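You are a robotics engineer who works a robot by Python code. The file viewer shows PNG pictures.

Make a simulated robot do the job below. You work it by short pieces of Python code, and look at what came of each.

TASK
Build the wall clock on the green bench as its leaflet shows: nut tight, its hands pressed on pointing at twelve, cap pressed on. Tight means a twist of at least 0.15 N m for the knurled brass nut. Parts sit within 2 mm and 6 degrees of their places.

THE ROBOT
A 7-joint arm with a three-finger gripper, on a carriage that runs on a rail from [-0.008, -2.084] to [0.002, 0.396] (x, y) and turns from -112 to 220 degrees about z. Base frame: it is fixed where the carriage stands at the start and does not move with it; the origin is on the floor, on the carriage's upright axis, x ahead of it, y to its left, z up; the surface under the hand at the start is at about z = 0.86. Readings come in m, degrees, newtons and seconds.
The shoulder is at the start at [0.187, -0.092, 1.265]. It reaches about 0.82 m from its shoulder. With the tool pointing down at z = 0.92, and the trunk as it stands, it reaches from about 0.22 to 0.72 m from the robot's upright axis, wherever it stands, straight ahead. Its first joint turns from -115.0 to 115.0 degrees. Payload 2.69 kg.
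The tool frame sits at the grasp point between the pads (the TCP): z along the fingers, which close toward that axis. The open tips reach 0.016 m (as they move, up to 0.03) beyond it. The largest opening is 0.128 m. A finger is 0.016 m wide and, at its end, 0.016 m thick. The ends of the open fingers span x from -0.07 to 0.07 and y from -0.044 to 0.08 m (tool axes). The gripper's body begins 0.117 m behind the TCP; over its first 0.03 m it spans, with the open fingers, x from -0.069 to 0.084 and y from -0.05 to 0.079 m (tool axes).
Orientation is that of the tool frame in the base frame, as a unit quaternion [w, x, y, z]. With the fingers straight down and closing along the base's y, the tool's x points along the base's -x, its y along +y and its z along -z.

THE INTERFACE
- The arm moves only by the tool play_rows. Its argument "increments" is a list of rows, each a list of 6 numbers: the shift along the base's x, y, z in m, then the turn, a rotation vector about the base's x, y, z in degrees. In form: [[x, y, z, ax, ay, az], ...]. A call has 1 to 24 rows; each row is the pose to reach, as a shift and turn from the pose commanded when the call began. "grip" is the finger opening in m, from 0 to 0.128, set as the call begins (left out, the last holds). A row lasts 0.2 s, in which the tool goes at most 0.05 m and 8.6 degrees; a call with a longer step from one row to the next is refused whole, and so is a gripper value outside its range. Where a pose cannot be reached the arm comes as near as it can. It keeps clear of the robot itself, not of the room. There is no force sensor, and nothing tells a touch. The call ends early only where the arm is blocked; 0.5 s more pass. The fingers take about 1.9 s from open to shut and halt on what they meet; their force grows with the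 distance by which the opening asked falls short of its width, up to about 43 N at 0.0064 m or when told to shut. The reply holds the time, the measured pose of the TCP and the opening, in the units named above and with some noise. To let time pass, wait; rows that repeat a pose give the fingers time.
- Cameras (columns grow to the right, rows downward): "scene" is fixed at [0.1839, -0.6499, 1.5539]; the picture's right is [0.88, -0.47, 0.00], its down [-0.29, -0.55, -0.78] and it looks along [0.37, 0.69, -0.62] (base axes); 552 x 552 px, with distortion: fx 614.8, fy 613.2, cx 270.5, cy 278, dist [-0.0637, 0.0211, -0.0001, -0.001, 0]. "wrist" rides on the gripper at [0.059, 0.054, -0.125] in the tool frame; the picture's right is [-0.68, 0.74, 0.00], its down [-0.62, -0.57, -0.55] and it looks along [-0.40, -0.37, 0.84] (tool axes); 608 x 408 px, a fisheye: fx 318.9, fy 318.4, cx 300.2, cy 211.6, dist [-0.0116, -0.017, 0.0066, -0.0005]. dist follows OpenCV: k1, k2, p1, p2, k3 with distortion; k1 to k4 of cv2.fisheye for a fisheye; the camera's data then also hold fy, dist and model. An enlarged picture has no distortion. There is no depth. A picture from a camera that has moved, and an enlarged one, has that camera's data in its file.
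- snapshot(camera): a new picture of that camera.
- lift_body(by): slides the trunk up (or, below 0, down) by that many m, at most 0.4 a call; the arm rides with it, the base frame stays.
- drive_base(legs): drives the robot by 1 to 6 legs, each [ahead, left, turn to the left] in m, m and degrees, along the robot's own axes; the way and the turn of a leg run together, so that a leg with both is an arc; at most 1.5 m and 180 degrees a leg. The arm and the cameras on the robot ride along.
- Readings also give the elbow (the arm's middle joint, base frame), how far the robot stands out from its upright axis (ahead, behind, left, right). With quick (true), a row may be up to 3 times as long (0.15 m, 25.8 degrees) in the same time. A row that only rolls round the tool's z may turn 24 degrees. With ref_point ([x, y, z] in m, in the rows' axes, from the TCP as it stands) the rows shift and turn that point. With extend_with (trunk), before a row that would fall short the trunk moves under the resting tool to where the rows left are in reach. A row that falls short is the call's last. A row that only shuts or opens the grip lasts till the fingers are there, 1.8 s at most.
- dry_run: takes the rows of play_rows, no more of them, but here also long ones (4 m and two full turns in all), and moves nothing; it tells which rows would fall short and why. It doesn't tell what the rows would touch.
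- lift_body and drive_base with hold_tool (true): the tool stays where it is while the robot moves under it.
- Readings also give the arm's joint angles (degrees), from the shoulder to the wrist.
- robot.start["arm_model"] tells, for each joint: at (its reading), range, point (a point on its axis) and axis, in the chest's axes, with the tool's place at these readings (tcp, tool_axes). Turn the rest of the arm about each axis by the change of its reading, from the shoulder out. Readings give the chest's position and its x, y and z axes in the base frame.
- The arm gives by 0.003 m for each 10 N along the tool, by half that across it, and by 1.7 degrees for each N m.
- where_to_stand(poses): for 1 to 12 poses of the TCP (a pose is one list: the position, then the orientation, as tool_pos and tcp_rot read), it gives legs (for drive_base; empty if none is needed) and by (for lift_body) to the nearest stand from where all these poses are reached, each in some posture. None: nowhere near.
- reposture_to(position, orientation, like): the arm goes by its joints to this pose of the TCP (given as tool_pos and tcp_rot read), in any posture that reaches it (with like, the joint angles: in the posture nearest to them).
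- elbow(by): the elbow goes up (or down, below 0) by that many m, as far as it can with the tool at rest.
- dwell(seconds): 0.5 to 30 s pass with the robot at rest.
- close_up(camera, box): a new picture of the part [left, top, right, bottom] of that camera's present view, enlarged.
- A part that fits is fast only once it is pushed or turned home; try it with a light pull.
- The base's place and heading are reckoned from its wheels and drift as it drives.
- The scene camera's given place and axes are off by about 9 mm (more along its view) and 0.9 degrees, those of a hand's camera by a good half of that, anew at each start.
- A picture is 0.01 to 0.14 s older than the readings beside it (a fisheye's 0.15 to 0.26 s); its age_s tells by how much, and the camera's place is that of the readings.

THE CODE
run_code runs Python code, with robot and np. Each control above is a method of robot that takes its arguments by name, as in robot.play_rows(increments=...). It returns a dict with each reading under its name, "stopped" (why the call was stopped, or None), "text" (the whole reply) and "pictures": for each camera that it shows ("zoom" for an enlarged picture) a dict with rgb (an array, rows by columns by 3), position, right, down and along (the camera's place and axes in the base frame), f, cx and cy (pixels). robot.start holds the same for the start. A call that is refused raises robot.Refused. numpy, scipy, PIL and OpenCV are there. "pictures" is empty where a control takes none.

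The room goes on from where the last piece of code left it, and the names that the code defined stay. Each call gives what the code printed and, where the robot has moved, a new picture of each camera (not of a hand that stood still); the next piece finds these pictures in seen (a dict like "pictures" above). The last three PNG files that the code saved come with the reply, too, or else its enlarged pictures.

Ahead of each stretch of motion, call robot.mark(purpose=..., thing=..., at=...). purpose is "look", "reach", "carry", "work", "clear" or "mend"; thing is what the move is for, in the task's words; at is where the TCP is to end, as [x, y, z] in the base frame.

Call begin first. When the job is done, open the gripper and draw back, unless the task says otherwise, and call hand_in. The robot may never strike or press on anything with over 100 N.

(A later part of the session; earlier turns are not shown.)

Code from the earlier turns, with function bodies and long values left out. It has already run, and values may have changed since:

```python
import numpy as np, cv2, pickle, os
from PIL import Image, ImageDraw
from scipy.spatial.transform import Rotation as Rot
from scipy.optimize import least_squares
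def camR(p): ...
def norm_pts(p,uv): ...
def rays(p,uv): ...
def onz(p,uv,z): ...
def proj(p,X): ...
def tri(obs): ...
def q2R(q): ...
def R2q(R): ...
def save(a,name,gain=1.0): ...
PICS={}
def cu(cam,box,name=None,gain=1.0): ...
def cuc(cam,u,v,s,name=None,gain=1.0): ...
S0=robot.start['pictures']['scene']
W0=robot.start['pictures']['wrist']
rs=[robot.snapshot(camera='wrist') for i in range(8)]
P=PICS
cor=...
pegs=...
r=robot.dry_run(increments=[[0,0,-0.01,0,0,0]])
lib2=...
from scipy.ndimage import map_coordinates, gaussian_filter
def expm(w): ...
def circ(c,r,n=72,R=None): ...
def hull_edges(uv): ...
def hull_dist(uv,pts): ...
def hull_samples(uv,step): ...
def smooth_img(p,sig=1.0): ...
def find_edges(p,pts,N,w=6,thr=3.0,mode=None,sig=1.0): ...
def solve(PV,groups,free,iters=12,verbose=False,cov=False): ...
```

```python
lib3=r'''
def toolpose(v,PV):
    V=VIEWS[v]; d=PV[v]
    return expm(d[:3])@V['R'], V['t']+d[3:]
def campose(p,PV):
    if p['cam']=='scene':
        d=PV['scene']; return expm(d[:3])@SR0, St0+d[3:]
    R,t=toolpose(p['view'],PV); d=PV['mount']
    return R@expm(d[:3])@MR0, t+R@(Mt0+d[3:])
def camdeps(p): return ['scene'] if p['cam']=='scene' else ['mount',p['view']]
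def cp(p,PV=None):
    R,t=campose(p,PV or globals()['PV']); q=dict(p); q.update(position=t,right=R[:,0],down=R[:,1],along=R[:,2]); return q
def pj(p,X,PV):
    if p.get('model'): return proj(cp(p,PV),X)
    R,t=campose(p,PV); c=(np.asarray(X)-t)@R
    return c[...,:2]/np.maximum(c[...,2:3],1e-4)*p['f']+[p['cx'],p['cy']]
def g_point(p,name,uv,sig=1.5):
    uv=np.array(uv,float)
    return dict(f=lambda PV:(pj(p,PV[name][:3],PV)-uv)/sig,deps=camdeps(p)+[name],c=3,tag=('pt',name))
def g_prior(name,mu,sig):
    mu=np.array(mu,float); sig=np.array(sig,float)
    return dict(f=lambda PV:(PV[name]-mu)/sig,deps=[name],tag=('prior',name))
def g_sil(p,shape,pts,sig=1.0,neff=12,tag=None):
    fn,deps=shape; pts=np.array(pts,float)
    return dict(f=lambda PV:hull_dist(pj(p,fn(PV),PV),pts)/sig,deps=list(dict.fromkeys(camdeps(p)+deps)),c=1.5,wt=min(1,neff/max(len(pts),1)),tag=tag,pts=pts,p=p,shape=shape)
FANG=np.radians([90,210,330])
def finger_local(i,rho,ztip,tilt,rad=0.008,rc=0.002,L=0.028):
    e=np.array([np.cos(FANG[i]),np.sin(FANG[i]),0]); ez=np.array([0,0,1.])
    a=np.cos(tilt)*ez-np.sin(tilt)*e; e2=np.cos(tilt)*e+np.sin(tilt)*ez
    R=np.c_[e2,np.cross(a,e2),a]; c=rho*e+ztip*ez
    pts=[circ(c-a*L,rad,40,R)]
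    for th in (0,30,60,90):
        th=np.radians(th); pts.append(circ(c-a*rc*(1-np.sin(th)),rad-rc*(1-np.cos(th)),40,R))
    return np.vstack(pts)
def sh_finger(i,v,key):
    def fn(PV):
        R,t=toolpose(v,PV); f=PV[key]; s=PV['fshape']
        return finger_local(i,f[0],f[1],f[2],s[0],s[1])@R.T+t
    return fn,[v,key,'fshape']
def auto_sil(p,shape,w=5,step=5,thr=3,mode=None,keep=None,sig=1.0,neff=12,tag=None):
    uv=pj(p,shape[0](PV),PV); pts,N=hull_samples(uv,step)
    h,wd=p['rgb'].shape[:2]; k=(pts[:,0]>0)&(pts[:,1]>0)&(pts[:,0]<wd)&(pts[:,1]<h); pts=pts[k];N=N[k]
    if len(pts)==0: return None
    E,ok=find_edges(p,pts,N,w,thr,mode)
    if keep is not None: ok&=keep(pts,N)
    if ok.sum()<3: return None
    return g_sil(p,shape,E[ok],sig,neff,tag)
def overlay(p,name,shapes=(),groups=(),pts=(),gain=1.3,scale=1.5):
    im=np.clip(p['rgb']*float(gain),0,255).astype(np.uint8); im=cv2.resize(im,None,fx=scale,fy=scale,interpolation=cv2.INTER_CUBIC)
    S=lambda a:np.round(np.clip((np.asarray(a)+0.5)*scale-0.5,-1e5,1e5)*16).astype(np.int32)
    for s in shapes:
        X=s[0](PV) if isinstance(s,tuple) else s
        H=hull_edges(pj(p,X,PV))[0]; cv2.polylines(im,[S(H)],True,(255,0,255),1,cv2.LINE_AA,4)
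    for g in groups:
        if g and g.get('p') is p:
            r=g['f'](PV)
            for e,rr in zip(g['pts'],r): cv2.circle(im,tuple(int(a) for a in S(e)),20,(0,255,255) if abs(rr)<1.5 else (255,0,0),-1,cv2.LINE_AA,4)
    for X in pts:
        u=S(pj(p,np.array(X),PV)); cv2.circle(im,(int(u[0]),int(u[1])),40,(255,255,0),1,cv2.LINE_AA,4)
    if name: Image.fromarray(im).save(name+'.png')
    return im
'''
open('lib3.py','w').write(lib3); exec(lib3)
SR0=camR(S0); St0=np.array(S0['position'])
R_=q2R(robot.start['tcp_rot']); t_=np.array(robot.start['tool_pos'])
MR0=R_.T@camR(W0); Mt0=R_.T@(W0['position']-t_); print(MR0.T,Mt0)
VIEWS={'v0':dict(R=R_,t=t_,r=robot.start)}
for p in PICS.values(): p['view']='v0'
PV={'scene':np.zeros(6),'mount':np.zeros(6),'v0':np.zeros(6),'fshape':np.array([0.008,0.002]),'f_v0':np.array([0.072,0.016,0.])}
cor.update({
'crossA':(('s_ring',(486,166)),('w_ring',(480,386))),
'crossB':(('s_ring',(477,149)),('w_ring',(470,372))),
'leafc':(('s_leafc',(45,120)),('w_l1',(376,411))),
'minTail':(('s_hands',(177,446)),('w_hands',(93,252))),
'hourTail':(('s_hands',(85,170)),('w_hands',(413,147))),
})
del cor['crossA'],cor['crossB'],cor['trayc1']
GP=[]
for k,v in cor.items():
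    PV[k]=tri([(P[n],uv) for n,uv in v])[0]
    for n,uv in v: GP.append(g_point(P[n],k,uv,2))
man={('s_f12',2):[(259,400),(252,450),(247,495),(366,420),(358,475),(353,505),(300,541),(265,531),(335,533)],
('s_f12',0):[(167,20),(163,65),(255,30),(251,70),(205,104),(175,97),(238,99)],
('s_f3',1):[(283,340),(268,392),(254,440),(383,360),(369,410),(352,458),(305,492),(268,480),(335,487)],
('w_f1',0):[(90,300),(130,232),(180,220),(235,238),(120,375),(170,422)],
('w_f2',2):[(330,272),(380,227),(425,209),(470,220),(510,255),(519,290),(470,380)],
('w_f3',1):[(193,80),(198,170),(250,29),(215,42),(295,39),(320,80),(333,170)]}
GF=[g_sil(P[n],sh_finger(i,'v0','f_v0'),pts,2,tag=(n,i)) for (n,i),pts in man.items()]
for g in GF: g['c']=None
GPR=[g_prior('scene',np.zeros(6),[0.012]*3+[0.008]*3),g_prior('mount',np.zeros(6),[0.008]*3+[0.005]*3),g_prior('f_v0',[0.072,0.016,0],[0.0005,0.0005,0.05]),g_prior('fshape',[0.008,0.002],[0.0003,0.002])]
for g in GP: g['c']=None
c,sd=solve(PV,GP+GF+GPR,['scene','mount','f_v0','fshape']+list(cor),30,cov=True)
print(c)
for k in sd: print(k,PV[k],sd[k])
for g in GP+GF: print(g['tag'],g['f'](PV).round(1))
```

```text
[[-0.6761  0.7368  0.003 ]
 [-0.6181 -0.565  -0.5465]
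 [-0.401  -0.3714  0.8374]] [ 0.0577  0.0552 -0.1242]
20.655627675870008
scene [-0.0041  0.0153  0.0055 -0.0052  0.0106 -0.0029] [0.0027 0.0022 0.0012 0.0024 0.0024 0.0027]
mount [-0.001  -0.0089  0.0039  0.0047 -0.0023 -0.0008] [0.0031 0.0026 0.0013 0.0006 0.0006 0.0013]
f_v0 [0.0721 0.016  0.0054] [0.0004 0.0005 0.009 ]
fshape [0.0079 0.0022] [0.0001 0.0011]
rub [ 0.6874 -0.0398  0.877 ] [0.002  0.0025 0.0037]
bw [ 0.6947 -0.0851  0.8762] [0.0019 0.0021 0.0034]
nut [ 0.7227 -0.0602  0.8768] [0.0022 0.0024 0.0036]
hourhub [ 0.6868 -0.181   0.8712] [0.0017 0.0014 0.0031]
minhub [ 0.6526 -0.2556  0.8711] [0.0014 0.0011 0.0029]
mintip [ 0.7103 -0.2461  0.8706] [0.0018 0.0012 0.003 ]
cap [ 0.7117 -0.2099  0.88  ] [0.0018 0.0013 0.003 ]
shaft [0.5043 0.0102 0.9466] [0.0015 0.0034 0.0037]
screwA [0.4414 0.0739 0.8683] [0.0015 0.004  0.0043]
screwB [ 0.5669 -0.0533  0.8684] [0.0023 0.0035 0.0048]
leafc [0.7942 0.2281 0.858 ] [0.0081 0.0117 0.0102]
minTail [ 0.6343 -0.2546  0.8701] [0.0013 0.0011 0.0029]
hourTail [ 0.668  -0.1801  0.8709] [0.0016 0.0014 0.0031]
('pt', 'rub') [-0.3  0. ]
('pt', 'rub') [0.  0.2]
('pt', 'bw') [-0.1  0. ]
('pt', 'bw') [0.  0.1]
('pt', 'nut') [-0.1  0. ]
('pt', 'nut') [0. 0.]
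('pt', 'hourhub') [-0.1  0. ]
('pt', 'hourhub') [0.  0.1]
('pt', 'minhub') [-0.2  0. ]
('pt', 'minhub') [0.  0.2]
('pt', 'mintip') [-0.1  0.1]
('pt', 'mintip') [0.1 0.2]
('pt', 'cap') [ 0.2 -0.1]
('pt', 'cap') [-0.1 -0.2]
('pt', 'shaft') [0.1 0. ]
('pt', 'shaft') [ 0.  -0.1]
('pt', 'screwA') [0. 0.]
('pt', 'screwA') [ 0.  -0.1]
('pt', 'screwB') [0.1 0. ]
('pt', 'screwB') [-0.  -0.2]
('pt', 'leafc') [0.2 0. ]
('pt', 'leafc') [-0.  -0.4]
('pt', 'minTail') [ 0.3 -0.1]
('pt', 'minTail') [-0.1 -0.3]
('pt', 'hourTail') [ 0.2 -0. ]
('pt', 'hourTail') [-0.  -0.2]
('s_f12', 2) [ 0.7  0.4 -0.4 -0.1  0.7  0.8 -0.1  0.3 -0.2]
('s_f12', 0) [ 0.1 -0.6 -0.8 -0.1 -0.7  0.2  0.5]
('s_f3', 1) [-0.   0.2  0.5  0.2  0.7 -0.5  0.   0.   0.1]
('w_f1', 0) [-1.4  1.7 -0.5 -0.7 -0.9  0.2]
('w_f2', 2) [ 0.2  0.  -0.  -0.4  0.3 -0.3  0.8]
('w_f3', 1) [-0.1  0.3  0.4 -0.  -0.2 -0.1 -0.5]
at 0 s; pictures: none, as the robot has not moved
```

```python
dh={12:(387,158),1:(437,197),2:(444,247),3:(405,297),4:(326,332),5:(231,340),6:(148,319),7:(100,275),8:(100,224),9:(145,177),10:(220,147),11:(308,140)}
for uv in [(368,44),(416,58),(487,17)]:
    b=sorted([(tri([(cp(P['s_dial']),dh[k]),(cp(P['w_l1']),uv)])[1][0],k) for k in dh])[:3]
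    for e,k in b: print(uv,k,e,tri([(cp(P['s_dial']),dh[k]),(cp(P['w_l1']),uv)])[0])
for k,uv in pegs.items(): print(k,onz(cp(S0),uv,0.86))
print('c8',tri([(cp(P['s_jig']),(193,122)),(cp(P['w_l1']),(182,209))]))
print('table edge',onz(cp(S0),[(160,290),(215,390),(285,510),(100,180)],0.86))
print('jig plate',onz(cp(P['s_jig']),[(13,231),(178,484),(541,344)],0.868))
for z in (0.90,0.905,0.91,0.915):
    print(z,'mov',onz(cp(P['s_jig']),[(153,198),(288,153),(359,238),(219,288)],z)[:,:2].ravel(),onz(cp(P['w_l1']),[(106,209),(132,291),(68,357),(38,286)],z)[:,:2].ravel())
```

```text
(368, 44) 3 7.631267052650743e-05 [0.5254 0.1927 0.9092]
(368, 44) 2 0.0006811802027029527 [0.5206 0.1402 0.9659]
(368, 44) 1 0.007351785475975626 [0.5148 0.1183 0.9974]
(416, 58) 2 0.0001893470080165832 [0.5535 0.2162 0.9094]
(416, 58) 3 0.0005651459827819814 [0.5642 0.2872 0.8371]
(416, 58) 1 0.007494926846313691 [0.5446 0.1862 0.9482]
(487, 17) 1 7.20022570680392e-07 [0.5667 0.2512 0.909 ]
(487, 17) 4 0.003592566047909856 [0.6126 0.5224 0.652 ]
(487, 17) 2 0.00848795040304918 [0.5761 0.2816 0.8701]
Traceback (most recent call last):
  File "code14", line 5, in <module>
    for k,uv in pegs.items(): print(k,onz(cp(S0),uv,0.86))
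                                          ~~^^^^
KeyError: 'cam'
at 0 s; pictures: none, as the robot has not moved
```

```python
S0=dict(S0,cam='scene'); W0=dict(W0,cam='wrist',view='v0')
for k,uv in pegs.items(): print(k,onz(cp(S0),uv,0.86))
print('c8',tri([(cp(P['s_jig']),(193,122)),(cp(P['w_l1']),(182,209))]))
print('table edge',onz(cp(S0),[(160,290),(215,390),(285,510),(100,180)],0.86))
print('jig plate',onz(cp(P['s_jig']),[(13,231),(178,484),(541,344)],0.868))
for a,b in zip([(153,198),(288,153),(359,238),(219,288)],[(106,209),(132,291),(68,357),(38,286)]):
    print('mov',tri([(cp(P['s_jig']),a),(cp(P['w_l1']),b)]))
print('notch',onz(cp(P['s_jig']),(350,119),0.903))
H=onz(cp(P['s_dial']),list(dh.values()),0.909); c=H.mean(0); print(c,onz(cp(P['s_dial']),(271,236),0.909))
for k,h in zip(dh,H): print(k,np.linalg.norm(h-c),np.degrees(np.arctan2(*(h-c)[1::-1])))
print(np.linalg.norm(onz(cp(P['s_dial']),[(52,240),(490,240),(270,369)],0.909)-c,axis=1))
for z in (0.900,0.902,0.904): print(np.linalg.norm((onz(cp(P['s_dial']),[(16,265),(527,255),(270,409)],z)-c)[:,:2],axis=1))
print('block',onz(cp(P['s_dial']),[(200,457),(473,370)],0.86))
print('ring',onz(cp(P['s_ring']),[(40,242),(509,264),(264,67),(279,449)],0.883))
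```

```text
gold [0.704  0.2264 0.86  ]
k1 [0.7581 0.3979 0.86  ]
k2 [0.6157 0.2162 0.86  ]
k3 [0.5127 0.1501 0.86  ]
c1 [0.7149 0.3873 0.86  ]
c2 [0.6663 0.3309 0.86  ]
c3 [0.6621 0.2491 0.86  ]
c4 [0.6867 0.1482 0.86  ]
c5 [0.6682 0.0627 0.86  ]
c6 [ 0.633  -0.0539  0.86  ]
c7 [0.4153 0.1138 0.86  ]
c8 (array([0.5128, 0.0962, 0.884 ]), array([0.001, 0.001]))
table edge [[ 0.382   0.1858  0.86  ]
 [ 0.3755 -0.0701  0.86  ]
 [ 0.3737 -0.2876  0.86  ]
 [ 0.393   0.6204  0.86  ]]
jig plate [[ 0.4295  0.086   0.868 ]
 [ 0.4286 -0.0647  0.868 ]
 [ 0.5785 -0.0657  0.868 ]]
mov (array([0.4707, 0.0405, 0.9031]), array([0.0003, 0.0003]))
mov (array([0.5268, 0.0383, 0.9046]), array([0.0002, 0.0002]))
mov (array([ 0.5259, -0.0208,  0.9078]), array([0.0004, 0.0004]))
mov (array([ 0.4695, -0.0191,  0.9062]), array([0.0008, 0.0008]))
notch [0.5587 0.0466 0.903 ]
[0.4958 0.2581 0.909 ] [0.4955 0.2576 0.909 ]
12 0.07160005874329976 24.726812133792098
1 0.07123479566834345 -5.534994827276523
2 0.07096736599907465 -35.301625393728756
3 0.07135419857549652 -65.42834695434048
4 0.0717409604462674 -95.52125858189738
5 0.07171550997803654 -125.05923252268907
6 0.07130091825715158 -154.73245677647088
7 0.07103722530795607 174.55486604829574
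8 0.07126876720745365 144.88458355917678
9 0.071579069989413 114.55498055423459
10 0.0719647213642035 84.86867403317142
11 0.07193936174813241 54.892526645807756
[0.0886 0.0888 0.0902]
[0.1039 0.1034 0.1034]
[0.1034 0.1036 0.106 ]
[0.103  0.1039 0.1086]
block [[0.4358 0.197  0.86  ]
 [0.555  0.1969 0.86  ]]
ring [[ 0.4107 -0.1917  0.883 ]
 [ 0.5706 -0.2892  0.883 ]
 [ 0.5413 -0.1555  0.883 ]
 [ 0.4449 -0.3148  0.883 ]]
at 0 s; pictures: none, as the robot has not moved
```

```python
lib4=r'''
AM=robot.start['arm_model']
Q0=np.array(AM['at']);AX=np.array(AM['axis']);AX/=np.linalg.norm(AX,axis=1)[:,None];PT=np.array(AM['point']);RNG=np.array(AM['range'])
TA=np.array(AM['tool_axes']).T; U_,_,V_=np.linalg.svd(TA); TA=U_@V_
def fk(q,chest=(0,0,1.2845),head=0,all_=False):
    R=expm([0,0,np.radians(head)]);t=np.array(chest,float);pts=[]
    for i in range(7):
        pts.append(R@PT[i]+t)
        Ri=expm(AX[i]*np.radians(q[i]-Q0[i])); t=t+R@(PT[i]-Ri@PT[i]); R=R@Ri
    out=(R@TA,R@np.array(AM['tcp'])+t)
    return out+(np.array(pts),) if all_ else out
def ik(R,t,q0,chest=(0,0,1.2845),head=0,w=1e-4):
    q0=np.clip(np.array(q0,float),RNG[:,0]+1,RNG[:,1]-1)
    def f(q):
        Rq,tq=fk(q,chest,head); return np.r_[tq-t,0.2*Rot.from_matrix(Rq@R.T).as_rotvec(),w*np.radians(q-q0)]
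    s=least_squares(f,q0,bounds=(RNG[:,0],RNG[:,1]),x_scale=30)
    return s.x,np.linalg.norm(s.fun[:6])
RD=np.diag([-1.,1,-1])
def Rz(a): return expm([0,0,np.radians(a)])
def Rdown(g=0): return Rz(g)@RD
def Rside(psi):
    z=Rz(psi)@[1,0,0]; y=np.array([0,0,1.]); return np.c_[np.cross(y,z),y,z]
'''
open('lib4.py','w').write(lib4); exec(lib4)
for ch in (1.2845,1.22,1.18,1.14):
    for x in (0.72,0.73,0.74,0.75):
        q,e=ik(RD,np.array([x,-0.06,0.90]),Q0,(0,0,ch)); print(ch,x,q.round(0),round(e,4))
for psi in (-10,0,12,25,35):
    a=np.array([0.496,0.258,0.895])-0.1*Rside(psi)[:,2]; b=np.array([0.504,0.010,0.913])-0.1*Rside(psi-24.7)[:,2]
    poses=[list(a)+R2q(Rside(psi)),list(b)+R2q(Rside(psi-24.7)),list(b+[0,0,0.06])+R2q(Rside(psi-24.7)),list(a+[0,0,0.07])+R2q(Rside(psi)),list(a-0.05*Rside(psi)[:,2])+R2q(Rside(psi)),list(b-0.05*Rside(psi-24.7)[:,2])+R2q(Rside(psi-24.7))]
    poses=[[float(x) for x in p] for p in poses]
    print(psi,robot.where_to_stand(poses=poses)['text'])
```

```text
1.2845 0.72 [ 11.  -8.  86.  35. -19.  69. -22.] 0.0
1.2845 0.73 [  5.  -0.  94.  16. -24.  83. -29.] 0.0006
1.2845 0.74 [  5.  -0.  94.  16. -23.  81. -28.] 0.0064
1.2845 0.75 [  5.  -0.  94.  16. -23.  80. -28.] 0.0122
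1.22 0.72 [ 13. -11.  75.  44. -20.  72. -23.] 0.0
1.22 0.73 [ 11.  -7.  79.  34. -22.  79. -26.] 0.0
1.22 0.74 [  5.  -0.  87.  16. -27.  92. -32.] 0.0012
1.22 0.75 [  5.  -0.  87.  16. -27.  90. -32.] 0.007
1.18 0.72 [ 14. -11.  70.  45. -22.  77. -24.] 0.0
1.18 0.73 [ 11.  -8.  74.  36. -24.  83. -27.] 0.0
1.18 0.74 [  5.  -0.  83.  16. -30.  98. -35.] 0.0003
1.18 0.75 [  5.  -0.  83.  16. -29.  96. -34.] 0.0061
1.14 0.72 [ 13. -10.  66.  44. -24.  83. -27.] 0.0
1.14 0.73 [ 11.  -7.  70.  34. -27.  90. -30.] 0.0
1.14 0.74 [  5.  -0.  79.  16. -32. 103. -37.] 0.0012
1.14 0.75 [  5.  -0.  79.  16. -31. 101. -36.] 0.007
-10 legs: []
by: -0.3
0 legs: [[0.0006, 0.1515, 0.0]]
by: 0.0
12 legs: [[0.0003, 0.0712, 0.0]]
by: 0.0
25 legs: [[-0.0003, -0.0788, 0.0], [0.0, 0.0, 15.0]]
by: 0.0
35 legs: [[0.0003, 0.0712, 0.0]]
by: 0.0
at 0 s; pictures: scene, wrist
```

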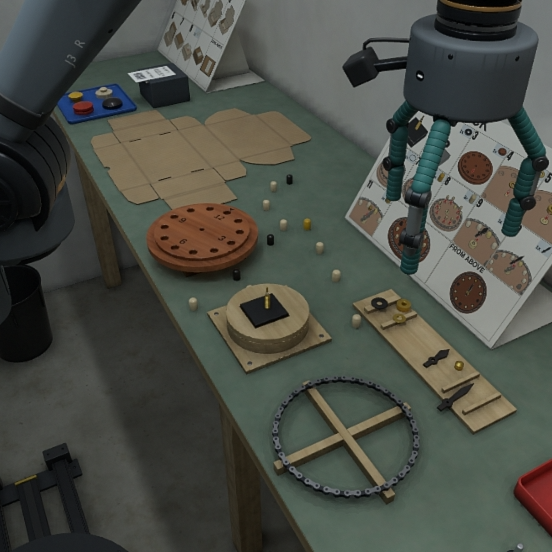

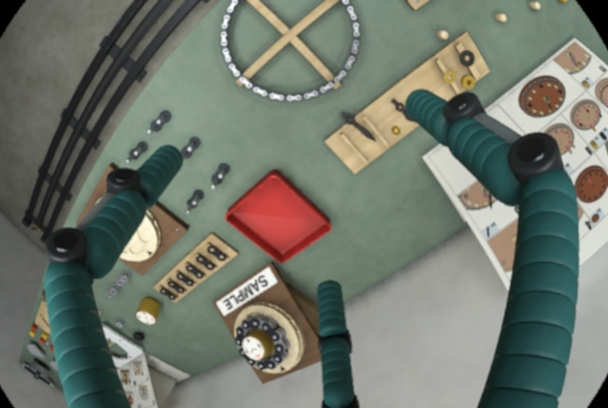

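```python
def sh_cyl(pos,shp,ir=0,ih=1):
    def fn(PV):
        c=PV[pos][:3]; s=PV[shp]
        return np.vstack([circ(c,s[ir]),circ(c-[0,0,s[ih]],s[ir])])
    return fn,[pos,shp]
def sh_circ(pos,shp,ir=0,idz=None,sgn=-1):
    def fn(PV):
        c=PV[pos][:3]; s=PV[shp]
        return circ(c+[0,0,0 if idz is None else sgn*s[idz]],s[ir])
    return fn,[pos,shp]
PV['rubS']=np.array([0.015,0.002,0.0045]);PV['bwS']=np.array([0.011,0.0015,0.0045]);PV['nutS']=np.array([0.0125,0.010,0.005])
for it in range(3):
    G=[]
    for n in ('s_wash','w_wash'):
        for k in ('rub','bw','nut'):
            G.append(auto_sil(P[n],sh_cyl(k,k+'S'),w=[9,5,3][it],step=4,sig=0.7,tag=(n,k)))
            G.append(auto_sil(P[n],sh_circ(k,k+'S',2),w=[5,3,2.5][it],step=3,sig=1,neff=4,tag=(n,k,'h')))
    G=[g for g in G if g]
    solve(PV,G,['rub','bw','nut','rubS','bwS','nutS'])
for k in ('rub','bw','nut'): print(k,PV[k],PV[k+'S']*1000)
shs=[sh_cyl(k,k+'S') for k in ('rub','bw','nut')]+[sh_circ(k,k+'S',2) for k in ('rub','bw','nut')]
overlay(P['s_wash'],'o1',shs,G,gain=1.5); overlay(P['w_wash'],'o2',shs,G)
for nm,a,b in [('r1a',(109,236),(340,86)),('r1b',(141,266),(277,133)),('r1c',(372,139),(484,381)),('r1d',(405,170),(429,419)),('r2a',(240,371),(109,276)),('r2b',(263,393),(73,304)),('r2c',(509,267),(261,545)),('r2d',(530,289),(228,568)),('t',(323,95),(590,310))]:
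    print(nm,tri([(cp(P['s_wash']),a),(cp(P['w_wash']),b)]))
G_wash=G
```

```text
rub [ 0.6873 -0.0401  0.8769] [14.0011  1.5238  4.3433]
bw [ 0.6944 -0.0854  0.8764] [10.4196  1.0107  4.2045]
nut [ 0.7228 -0.06    0.876 ] [11.7088  9.0175  4.9476]
r1a (array([ 0.6597, -0.0354,  0.8758]), array([0.0001, 0.0001]))
r1b (array([ 0.658 , -0.0487,  0.8786]), array([0.0001, 0.0001]))
r1c (array([ 0.7294, -0.0342,  0.8736]), array([0.0003, 0.0003]))
r1d (array([ 0.7292, -0.0455,  0.8733]), array([0.0002, 0.0002]))
r2a (array([ 0.659 , -0.083 ,  0.8765]), array([0.0001, 0.0001]))
r2b (array([ 0.6586, -0.0908,  0.8771]), array([0.0004, 0.0004]))
r2c (array([ 0.728 , -0.0822,  0.8749]), array([0.0002, 0.0002]))
r2d (array([ 0.7279, -0.0893,  0.8744]), array([0.0003, 0.0003]))
t (array([ 0.7351, -0.0102,  0.866 ]), array([0.0003, 0.0003]))
at 0 s; pictures: o1.png, o2.png
```

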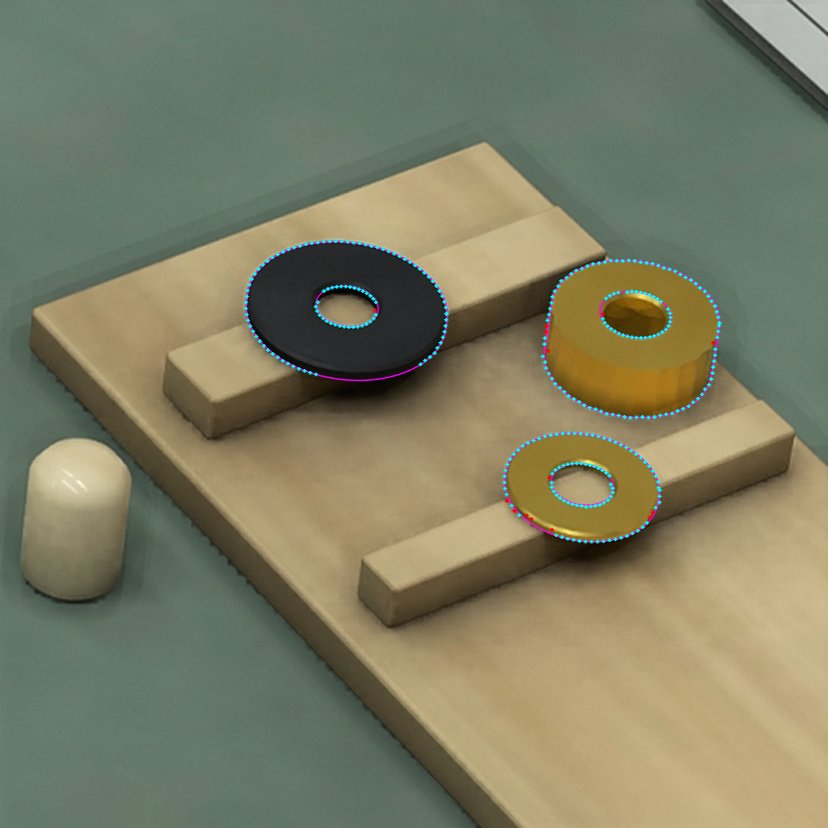

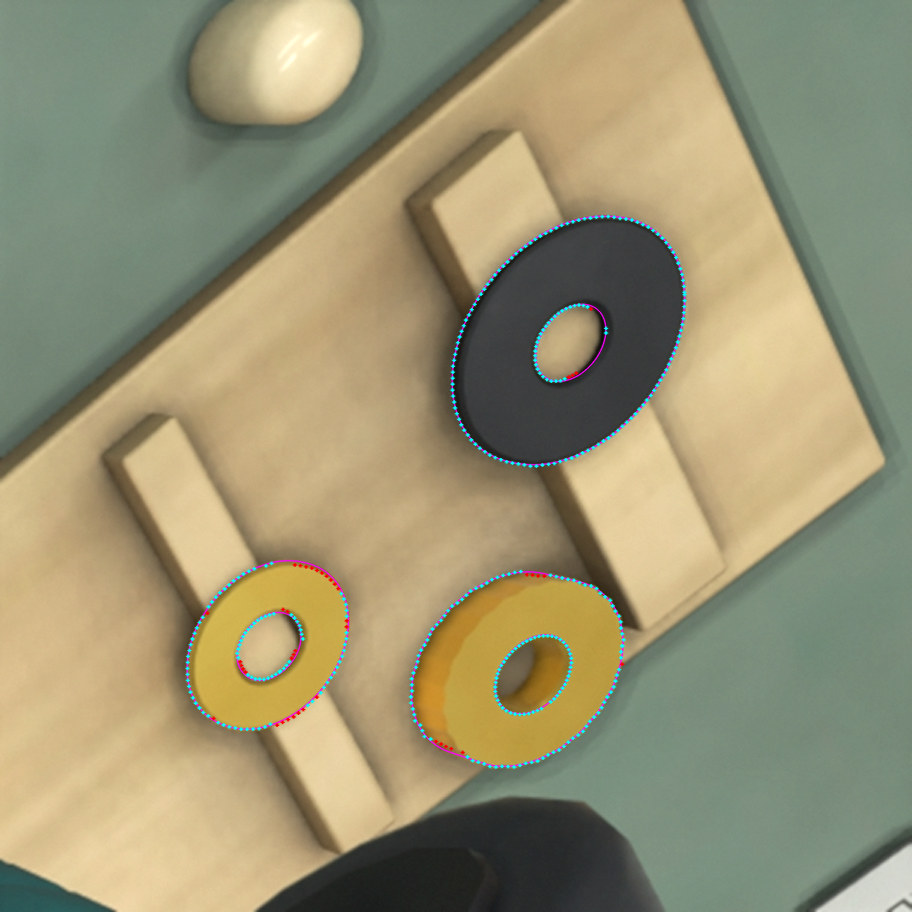

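```python
rng=np.random.default_rng(0)
def allik(R,t,chest,head=0,n=14):
    out=[]
    for i in range(n):
        q0=rng.uniform(RNG[:,0],RNG[:,1])*0.8; q0[2]=rng.uniform(20,120); q0[3]=rng.uniform(40,120)
        q,e=ik(R,t,q0,chest,head)
        if e<5e-4: out.append(q)
    return out
for by,ch in ((0,1.2845),(0,1.2),(0,1.1)):
    for nm,c,psi in (('pick',[0.496,0.258,0.893],-10),('place',[0.504,0.010,0.911],-34.7)):
        t=np.array(c)-0.0965*Rside(psi)[:,2]
        print(by,ch,nm)
        for q in sorted(allik(Rside(psi),t,(0,by,ch)),key=lambda q:(q[5]>0,q[0])): print('   ',q.round(0),fk(q,(0,by,ch),0,True)[2][3].round(2))
```

```text
0 1.2845 pick
    [-111.   56.  116.   79.  106. -119.  144.] [0.14 0.35 1.13]
    [-111.   56.  116.   79.  106. -119.  144.] [0.14 0.35 1.13]
    [-110.   54.  116.   80.  107. -119.  145.] [0.14 0.35 1.13]
    [ -60.  -34.  117.   84.  135. -102.  143.] [0.12 0.38 1.12]
    [ -57.  -39.  117.   83.  137. -102.  141.] [0.12 0.37 1.12]
    [ -32.  -74.  116.   72.  149. -105.  130.] [0.13 0.32 1.13]
0 1.2845 place
    [-111.   88.  113.   87.  103. -126.  151.] [0.24 0.24 1.14]
    [-110.   87.  113.   88.  103. -126.  152.] [0.24 0.24 1.14]
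    [-106.   83.  113.   90.  105. -128.  155.] [0.25 0.25 1.14]
    [ -73.   33.  119.  100.  121. -123.  171.] [0.29 0.3  1.11]
    [-29. -62. 116.  96. 146. -85. 142.] [0.19 0.32 1.13]
    [-15. -80. 114.  91. 153. -89. 135.] [0.19 0.29 1.14]
    [  28. -119.  112.   65.  162. -112.  124.] [0.2  0.18 1.14]
    [ -49.  -24.  120.  100. -104.   94.  -80.] [0.23 0.34 1.11]
    [   3.  -98.  112.   82.  -80.   97. -109.] [0.19 0.25 1.15]
0 1.2 pick
    [-112.   57.   99.  105.  110. -124.  155.] [0.16 0.37 1.12]
    [-47. -55.  99. 105. 140. -98. 143.] [0.11 0.39 1.12]
    [-45. -58.  99. 104. 140. -98. 142.] [0.11 0.38 1.12]
    [  35. -134.  112.   32.  150. -126.  100.] [0.15 0.16 1.06]
    [ -62.  -31.  101.  110. -110.  100.  -91.] [0.12 0.41 1.11]
0 1.2 place
    [-112.   90.   96.  111.  108. -131.  161.] [0.26 0.25 1.14]
    [-112.   90.   96.  111.  108. -131.  161.] [0.26 0.25 1.14]
    [-111.   89.   96.  111.  108. -132.  161.] [0.26 0.25 1.13]
    [-54. -13. 106. 125. 127. -97. 170.] [0.26 0.37 1.08]
    [-34. -54. 103. 121. 138. -80. 152.] [0.2  0.36 1.1 ]
    [-25. -68. 100. 119. -82.  80. -80.] [0.19 0.34 1.11]
    [  29. -120.   94.   91.  -88.  106. -120.] [0.19 0.21 1.15]
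0 1.1 pick
    [-112.   57.   80.  127.  112. -126.  158.] [0.17 0.38 1.12]
    [  37. -135.   85.   69.  148. -121.  107.] [0.14 0.19 1.09]
    [  37. -135.   85.   69.  148. -121.  107.] [0.14 0.19 1.09]
    [-45. -57.  80. 127. -99.  96. -95.] [0.11 0.39 1.12]
    [-44. -58.  79. 126. -99.  96. -95.] [0.11 0.39 1.12]
    [-39. -66.  79. 124. -97.  97. -99.] [0.11 0.38 1.12]
0 1.1 place
    [-112.   90.   76.  132.  109. -133.  163.] [0.27 0.25 1.13]
    [-112.   90.   76.  132.  109. -133.  163.] [0.27 0.25 1.13]
    [-112.   90.   76.  132.  109. -133.  163.] [0.27 0.25 1.13]
    [ -73.   32.   89.  147.  127. -128. -169.] [0.33 0.34 1.07]
    [-34. -54.  85. 144. 135. -78. 156.] [0.2  0.38 1.09]
    [-18. -77.  79. 138. 146. -80. 143.] [0.18 0.34 1.12]
    [ -0. -96.  75. 128. 154. -89. 135.] [0.19 0.29 1.14]
    [ -45.  -34.   89.  147. -101.   84.  -61.] [0.23 0.39 1.07]
    [-39. 135. 154. 146.  10. 153.  82.] [0.17 0.01 0.83]
    [-14. -82.  78. 136. -78.  82. -86.] [0.18 0.32 1.12]
at 0 s; pictures: none, as the robot has not moved
```

```python
lib5=r'''
from scipy.spatial.transform import Slerp
def plan(wps,vstep=0.04,astep=7.0,blend=0.03,ramp=2.5,start=None,maxrows=24):
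    p0,R0=start or (CMD['t'],CMD['R'])
    Ps=[np.array(p0,float)]+[np.array(w[0],float) for w in wps]; Rs=[R0]
    for w in wps: Rs.append(Rs[-1] if w[1] is None else w[1])
    n=len(Ps)-1; sl=Slerp(np.arange(n+1),Rot.from_matrix(np.array(Rs)))
    def lin(u):
        u=np.clip(u,0,n); i=min(int(u),n-1); return Ps[i]+(Ps[i+1]-Ps[i])*(u-i)
    U=np.linspace(0,n,200*n+1); X=np.array([lin(u) for u in U])
    for i in range(1,n):
        b=blend[i-1] if np.ndim(blend) else blend
        la=np.linalg.norm(Ps[i]-Ps[i-1]);lb=np.linalg.norm(Ps[i+1]-Ps[i])
        if min(la,lb)<1e-5 or b<=0: continue
        fa=min(b/la,0.5 if i>1 else 0.8);fb=min(b/lb,0.5 if i<n-1 else 0.8)
        A=lin(i-fa);B=lin(i+fb)
        for j,u in enumerate(U):
            if i-fa<u<i+fb:
                s=0.5*(u-(i-fa))/fa if u<i else 0.5+0.5*(u-i)/fb
                X[j]=(1-s)**2*A+2*s*(1-s)*Ps[i]+s*s*B
    RR=sl(U); da=np.degrees((RR[1:]*RR[:-1].inv()).magnitude()); dl=np.linalg.norm(np.diff(X,axis=0),axis=1)
    vs=np.array([(wps[min(int(u),n-1)][2] if len(wps[min(int(u),n-1)])>2 else vstep) for u in U[:-1]+1e-9])
    S=np.r_[0,np.cumsum(np.maximum(np.maximum(dl/vs,da/astep),1e-9))]
    T=S[-1]; N=int(np.ceil(T+ramp-1e-6)) if T>=ramp else max(1,int(np.ceil(2*np.sqrt(T*ramp)-1e-6)))
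    tt=np.linspace(0,N,N*50+1); v=np.minimum(1,np.minimum(tt,N-tt)/max(ramp,1e-3)); c=np.r_[0,np.cumsum((v[1:]+v[:-1])/2)]; c=c/c[-1]*T
    us=np.interp(c[50::50],S,U); us[-1]=n
    return [(np.array([np.interp(u,U,X[:,k]) for k in range(3)]),sl(u).as_matrix()) for u in us]
def to_rows(poses,start=None):
    p0,R0=start or (CMD['t'],CMD['R'])
    return [[float(x) for x in np.r_[p-p0,np.degrees(Rot.from_matrix(R@R0.T).as_rotvec())]] for p,R in poses]
def newview(r):
    v='v%d'%len(VIEWS)
    w=r['pictures'].get('wrist') if r.get('pictures') else None
    if w is None: w=robot.snapshot(camera='wrist')['pictures']['wrist']
    R=camR(w)@MR0.T; t=np.array(w['position'])-R@Mt0
    VIEWS[v]=dict(R=R,t=t,r={k:x for k,x in r.items() if k!='pictures'},cmd=(CMD['t'].copy(),CMD['R'].copy()),grip=CMD.get('grip'),w=dict(w,cam='wrist',view=v)); PV[v]=np.zeros(6); CMD['view']=v; CMD['last']=r
    return v
def report(r,v):
    V=VIEWS[v]; e=np.degrees(Rot.from_matrix(V['R']@CMD['R'].T).as_rotvec())
    print(v,'t=%.1f'%r['time_s'],'stop:',r['stopped'],'cmd',CMD['t'],'read-cmd',((np.array(r['tool_pos'])-CMD['t'])*1000).round(1),'cam-cmd',((V['t']-CMD['t'])*1000).round(1),'rot',e.round(2),'w',r['width'],'q',r['joint angles'],'chest',r['chest position'])
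def play(poses,grip=None,**kw):
    r=None
    while poses:
        k=len(poses) if len(poses)<=24 else int(np.ceil(len(poses)/np.ceil(len(poses)/24)))
        part,poses=poses[:k],poses[k:]
        a=dict(increments=to_rows(part),**kw)
        if grip is not None: a['grip']=float(grip); CMD['grip']=float(grip); grip=None
        r=robot.play_rows(**a)
        CMD['t'],CMD['R']=part[-1][0].copy(),part[-1][1].copy()
        if r['stopped']:
            print('STOPPED',r['text']); break
    v=newview(r); report(r,v); return r
def go(wps,grip=None,hold=0,**kw):
    pk={k:kw.pop(k) for k in ('vstep','astep','blend','ramp') if k in kw}
    ps=plan(wps,**pk); return play(ps+[ps[-1]]*hold,grip,**kw)
def dry(wps,**kw):
    ps=plan(wps,**kw); n=len(ps)
    if n>24: ps=[ps[i] for i in np.linspace(0,n-1,24).round().astype(int)]
    return n,robot.dry_run(increments=to_rows(ps))['text']
def setgrip(g,n=1): return play([(CMD['t'].copy(),CMD['R'].copy())]*n,g)
def mark(purpose,thing,at): robot.mark(purpose=purpose,thing=thing,at=[float(x) for x in at])
def zoom(cam,X,size,name=None,gain=1.0,show=False):
    base=cp(S0) if cam=='scene' else cp(VIEWS[CMD['view']]['w'])
    X=np.array(X,float); u,v=proj(base,X); d=np.linalg.norm(X-base['position'])
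    s=size/d*base['f']; H,W=base['rgb'].shape[:2]
    box=[max(0,u-s/2),max(0,v-s/2),min(W,u+s/2),min(H,v+s/2)]
    p=cu(cam,box); p['view']=CMD['view']
    if name: PICS[name]=p
    if show: save(p,name,gain)
    return p
'''
open('lib5.py','w').write(lib5); exec(lib5)
CMD=dict(t=np.array([0.5538,-0.2695,1.2194]),R=RD.copy(),grip=0.128,view='v0'); VIEWS['v0']['w']=W0
tgt=np.array([0.687,-0.038,0.955])
mark('reach','rubber washer',[0.687,-0.038,0.904])
r=robot.lift_body(by=-0.06); print(r['text']); CMD['t']=CMD['t']+[0,0,-0.06]
v=newview(r); report(r,v)
wp=[(tgt+[-0.01,-0.015,0.06],Rdown(-55)),(tgt,Rdown(-60))]
print(dry(wp))
```

```text
time_s: 1.3
tool_pos: [0.5541, -0.27, 1.1599]
tcp_rot: [0.002, 0.0, 1.0, 0.0]
width: 0.128
joint angles: [35.8, -10.0, 29.5, 73.3, -27.4, 92.1, -53.3]
elbow: [0.342, -0.165, 1.4576]
trunk travel left (down, up): [-0.842, 0.148]
robot x, y, heading: [-0.0025, 0.0018, -0.0]
stands out: [0.634, 0.219, 0.606, 2.295]
chest position: [-0.0005, 0.0002, 1.2256]
chest axes: [[1.0, 0.0, 0.0003], [0.0, 1.0, 0.0], [-0.0003, 0.0, 1.0]]
v1 t=1.3 stop: None cmd [ 0.5538 -0.2695  1.1594] read-cmd [ 0.3 -0.5  0.5] cam-cmd [-0.8 -0.3  1.3] rot [ 0.06 -0.22 -0.06] w 0.128 q [35.8, -10.0, 29.5, 73.3, -27.4, 92.1, -53.3] chest [-0.0005, 0.0002, 1.2256]
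(12, 'every row is in reach')
at 1 s; pictures: scene, wrist
```

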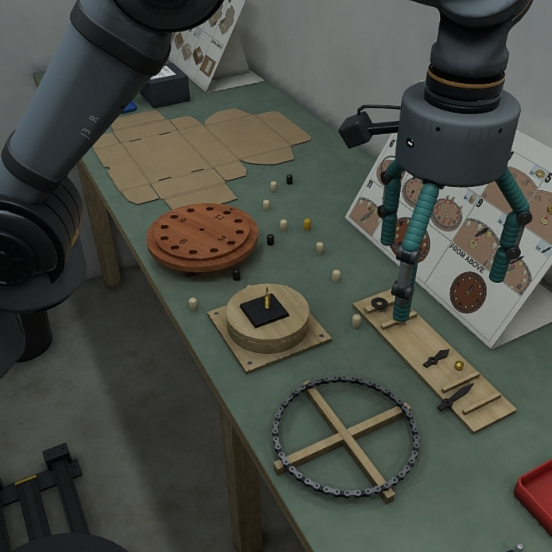

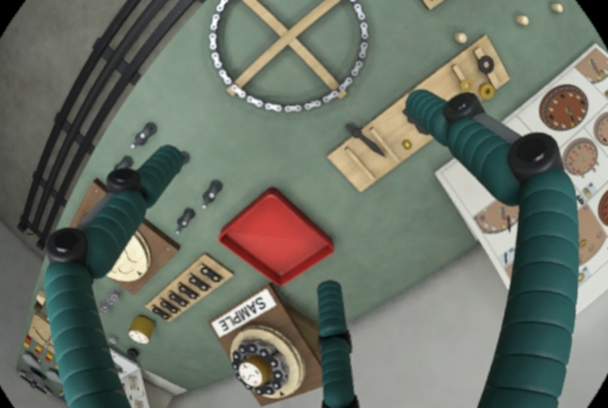

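```python
zoom('wrist',[0.70,-0.06,0.876],0.085,'v1_wash'); zoom('wrist',[0.69,-0.22,0.872],0.12,'v1_hands')
cu('wrist',[500,0,608,100],'v1_far')['view']='v1'
zoom('scene',[0.554,-0.2695,1.16],0.2,'v1_sf')
r=go(wp,grip=0.040); print(r['text'])
v=CMD['view']
zoom('wrist',[0.697,-0.055,0.876],0.10,v+'_wash',1.2,True)
zoom('scene',CMD['t']+[0,0,-0.03],0.14,v+'_sf',1.6,True)
zoom('wrist',CMD['t']+[0,0,-0.015],0.08,v+'_wf',1.4,True)
```

```text
v2 t=4.2 stop: None cmd [ 0.687 -0.038  0.955] read-cmd [-0.1 -2.1 -0.2] cam-cmd [-1.   1.  -0.3] rot [-0.34 -0.06 -0.12] w 0.04 q [8.0, -6.0, 58.3, 68.3, -17.1, 62.5, 41.4] chest [-0.0002, 0.0002, 1.2256]
time_s: 4.2
tool_pos: [0.6869, -0.0401, 0.9548]
tcp_rot: [0.002, 0.5, 0.866, -0.002]
width: 0.04
joint angles: [8.0, -6.0, 58.3, 68.3, -17.1, 62.5, 41.4]
elbow: [0.4784, -0.0302, 1.3469]
joints allow a turn about the tool's z of: [140.0, -210.0]
trunk travel left (down, up): [-0.842, 0.148]
robot x, y, heading: [-0.0025, 0.0018, -0.0]
stands out: [0.755, 0.218, 0.606, 2.295]
chest position: [-0.0002, 0.0002, 1.2256]
chest axes: [[1.0, 0.0, 0.0], [0.0, 1.0, -0.0001], [0.0, 0.0001, 1.0]]
at 4 s; pictures: scene, wrist, v2_wash.png, v2_sf.png, v2_wf.png
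```

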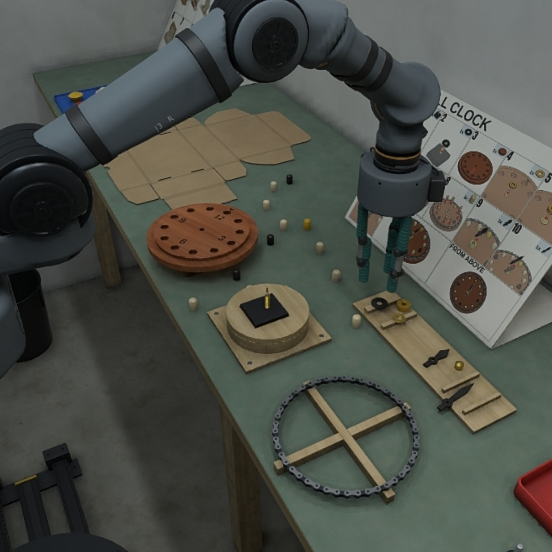

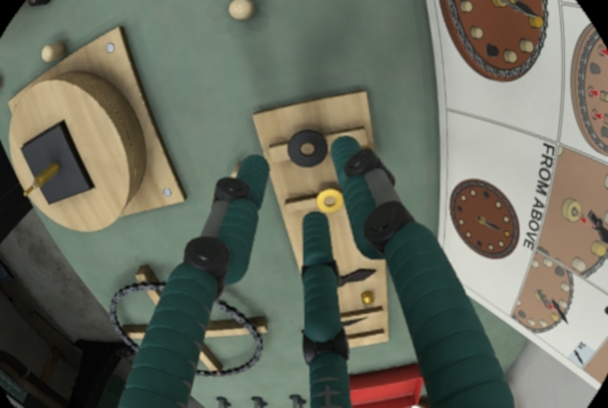

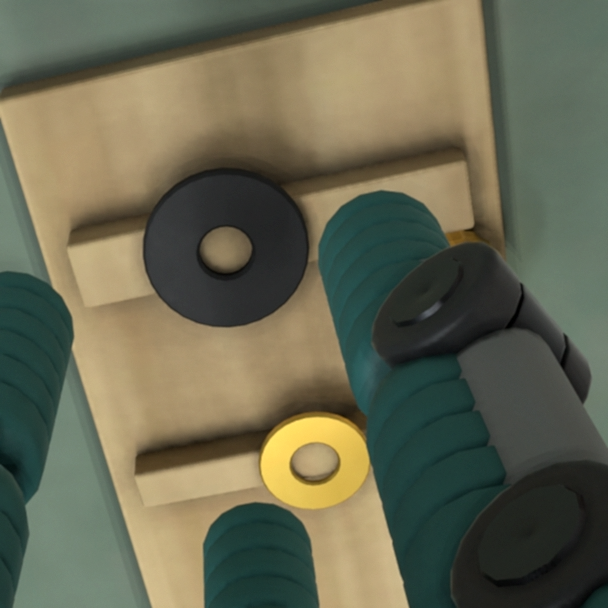

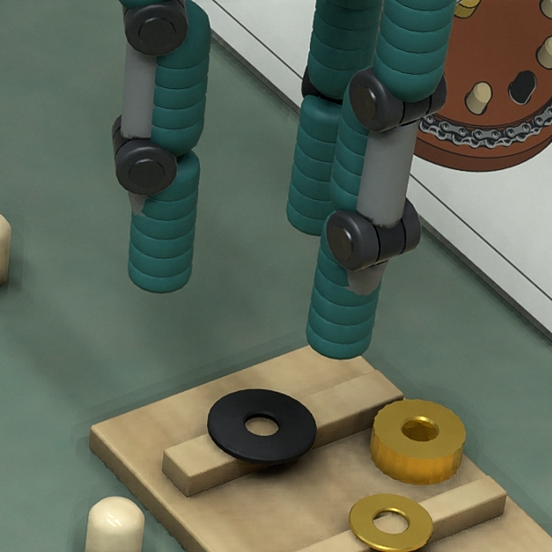

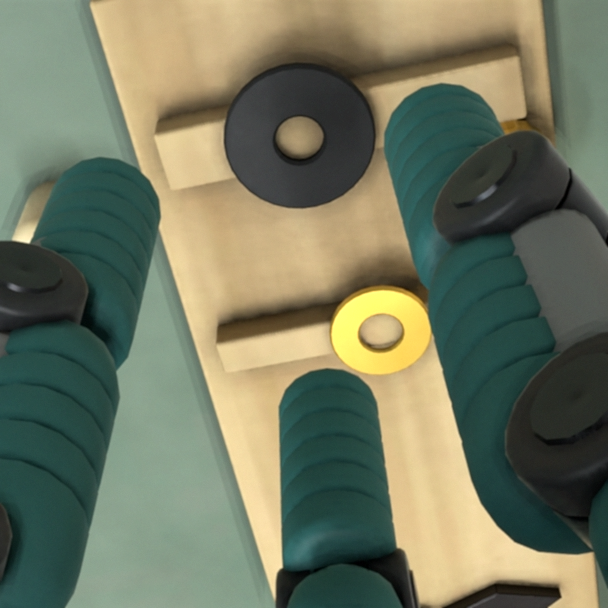

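```python
cu('wrist',[5,60,190,245],'v2_jig')['view']='v2'
zoom('wrist',[0.69,-0.22,0.872],0.14,'v2_hands'); zoom('wrist',[0.49,-0.24,0.88],0.22,'v2_ring')
cu('wrist',[30,0,270,100],'v2_pegs')['view']='v2'
save(P['v2_jig'],'o0')
cu('scene',[415,95,507,187],'s_l2',1.7)
cu('scene',[460,140,552,232],'s_l4',1.7)
```

```text
at 4 s; pictures: o0.png, s_l2.png, s_l4.png
```

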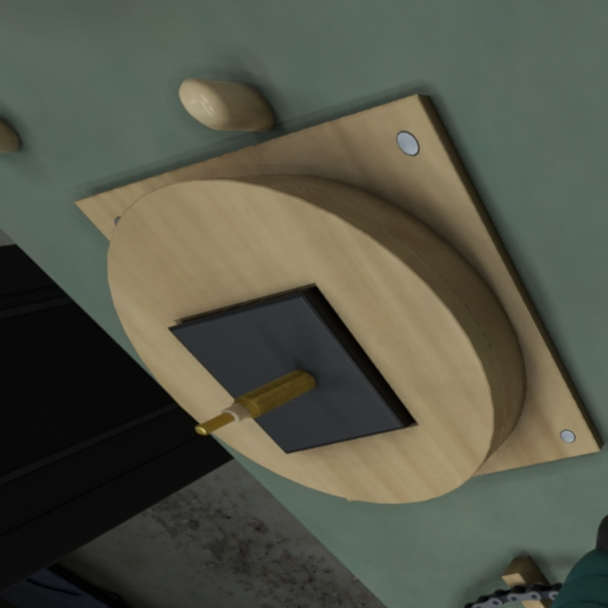

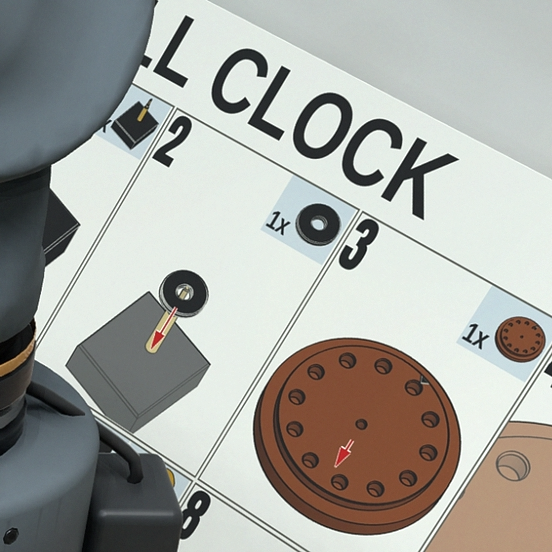

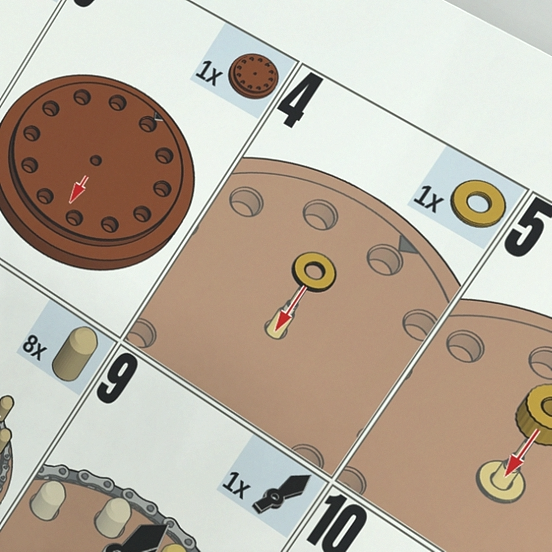

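```python
def setprior(v,contact=False):
    V=VIEWS[v]; r=V['r']; Rr=q2R(r['tcp_rot']); tr=np.array(r['tool_pos'])
    if 'Rc' not in V: V['Rc'],V['tc']=V['R'],V['t']
    if 'cmd' in V and not contact:
        V['R']=Rot.from_matrix([V['cmd'][1],Rr]).mean().as_matrix(); V['t']=0.65*V['cmd'][0]+0.35*tr
    else: V['R']=Rr; V['t']=tr
VIEWS['v0']['cmd']=(np.array([0.5538,-0.2695,1.2194]),RD.copy())
for v in VIEWS: setprior(v)
def vprior(v,k=1): return g_prior(v,np.zeros(6),np.array([0.002]*3+[0.0007]*3)*k)
PV['screwC']=np.array([0.567,0.073,0.868])
GP2=[g_point(P['v2_wash'],'rub',(226,251),2),g_point(P['v2_wash'],'bw',(315,462),2),g_point(P['v2_jig'],'screwB',(568,436),2),g_point(P['v2_jig'],'screwC',(407,143),2),g_point(P['w_l1'],'screwC',(162,321),2),g_point(P['v2_jig'],'shaft',(199,430),2),
 g_point(P['v2_sf'],'rub',(261,425),2)]
PV['f_v2']=np.array([0.028,0.029,0.])
man2={('v2_wf',0):[(385,135),(400,103),(440,84),(478,96),(497,122),(395,190),(408,240)],('v2_wf',2):[(100,157),(70,168),(135,166),(160,210),(150,265),(50,200)],('v2_wf',1):[(330,369),(300,376),(280,410),(281,480),(362,380),(379,410),(386,480)],
('v2_sf',2):[(128,270),(132,225),(160,292),(191,275),(196,210)],('v2_sf',1):[(307,330),(314,270),(338,358),(371,345),(379,290)],('v2_sf',0):[(287,210),(296,140),(310,234)]}
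GF2=[g_sil(P[n],sh_finger(i,'v2','f_v2'),pts,2,tag=(n,i)) for (n,i),pts in man2.items()]
for g in GP2+GF2: g['c']=None
GPR=[g_prior('scene',np.zeros(6),[0.012]*3+[0.008]*3),g_prior('mount',np.zeros(6),[0.008]*3+[0.005]*3),g_prior('f_v0',[0.072,0.016,0],[0.0005,0.0005,0.05]),g_prior('fshape',[0.008,0.002],[0.0003,0.002]),g_prior('f_v2',[0.028,0.029,0],[0.003,0.003,0.05])]
c,sd=solve(PV,GP+GF+GP2+GF2+GPR+[vprior(v) for v in VIEWS],['scene','mount','f_v0','f_v2','fshape','v0','v2','screwC']+list(cor),30,cov=True)
print(c)
for k in sd: print(k,PV[k],sd[k])
for g in GP2+GF2: print(g['tag'],g['f'](PV).round(1))
```

```text
30.80278295983393
scene [-0.0052  0.0136  0.0051 -0.0057  0.0106 -0.0029] [0.002  0.0022 0.0019 0.0022 0.0021 0.0022]
mount [ 0.0006 -0.0093  0.0041  0.0048 -0.002  -0.0007] [0.002  0.0021 0.001  0.0004 0.0004 0.0011]
f_v0 [0.0722 0.016  0.005 ] [0.0003 0.0005 0.0089]
f_v2 [0.028  0.0299 0.0212] [0.0002 0.0006 0.0106]
fshape [0.0079 0.0019] [0.0001 0.001 ]
v0 [ 0.     -0.002  -0.0003  0.0005 -0.0001  0.0002] [0.0018 0.0017 0.0017 0.0006 0.0006 0.0006]
v2 [ 0.0003  0.0007 -0.0004 -0.0005  0.0001 -0.0001] [0.002  0.0019 0.0019 0.0006 0.0006 0.0007]
screwC [0.5689 0.0732 0.8674] [0.0016 0.0012 0.0028]
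rub [ 0.6884 -0.0407  0.8768] [0.0007 0.0007 0.0012]
bw [ 0.6959 -0.0858  0.8761] [0.0007 0.0007 0.0012]
nut [ 0.7236 -0.061   0.877 ] [0.0012 0.0011 0.0018]
hourhub [ 0.6878 -0.1817  0.8713] [0.0011 0.0008 0.0017]
minhub [ 0.6536 -0.2563  0.8711] [0.001  0.0008 0.0017]
mintip [ 0.7113 -0.2469  0.8708] [0.0011 0.0009 0.0017]
cap [ 0.7127 -0.2107  0.8801] [0.0011 0.0008 0.0017]
shaft [0.5055 0.0101 0.9455] [0.001  0.0009 0.0013]
screwA [0.4425 0.0733 0.8676] [0.0014 0.0031 0.0034]
screwB [ 0.5687 -0.0531  0.8669] [0.001  0.001  0.0015]
leafc [0.7942 0.2257 0.8591] [0.0056 0.0075 0.0067]
minTail [ 0.6353 -0.2553  0.8701] [0.001  0.0008 0.0017]
hourTail [ 0.669  -0.1809  0.871 ] [0.001  0.0008 0.0017]
('pt', 'rub') [-0.5 -0.3]
('pt', 'bw') [-0.5 -0.1]
('pt', 'screwB') [-0.3 -0. ]
('pt', 'screwC') [0. 0.]
('pt', 'screwC') [ 0.  -0.1]
('pt', 'shaft') [-0.1  0. ]
('pt', 'rub') [ 0.5 -0.6]
('v2_wf', 0) [-0.4 -0.  -0.1 -0.6 -0.2 -0.3 -0.2]
('v2_wf', 2) [ 0.4  0.   0.6 -0.3 -0.1 -0.5]
('v2_wf', 1) [-0.2  0.3 -0.4 -0.3 -0.2  0.7 -0.6]
('v2_sf', 2) [-0.  -0.5 -0.3  0.2 -0.3]
('v2_sf', 1) [-0.4  0.8 -0.2  1.  -0.1]
('v2_sf', 0) [-0.4 -0.   0. ]
at 4 s; pictures: none, as the robot has not moved
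```

```python
zoom('scene',[0.5055,0.0101,0.926],0.055,'s_shaft',1.7,True)
zoom('wrist',[0.5055,0.0101,0.926],0.05,'v2_shaft',1.7,True)
zoom('scene',[0.7127,-0.2107,0.875],0.04,'s_cap',1.5,True)
for n in ('s_shaft','v2_shaft'):
    print(n,P[n]['f'],[ (z,pj(P[n],np.array([0.5055,0.0101,z]),PV).round(0)) for z in (0.905,0.91,0.92,0.93,0.94,0.945)])
```

```text
s_shaft 9345.2 [(0.905, array([279., 429.])), (0.91, array([278., 393.])), (0.92, array([277., 320.])), (0.93, array([276., 246.])), (0.94, array([274., 171.])), (0.945, array([274., 133.]))]
v2_shaft 1212.9 [(0.905, array([476., 264.])), (0.91, array([449., 277.])), (0.92, array([390., 306.])), (0.93, array([326., 338.])), (0.94, array([254., 373.])), (0.945, array([216., 391.]))]
at 4 s; pictures: s_shaft.png, v2_shaft.png, s_cap.png
```

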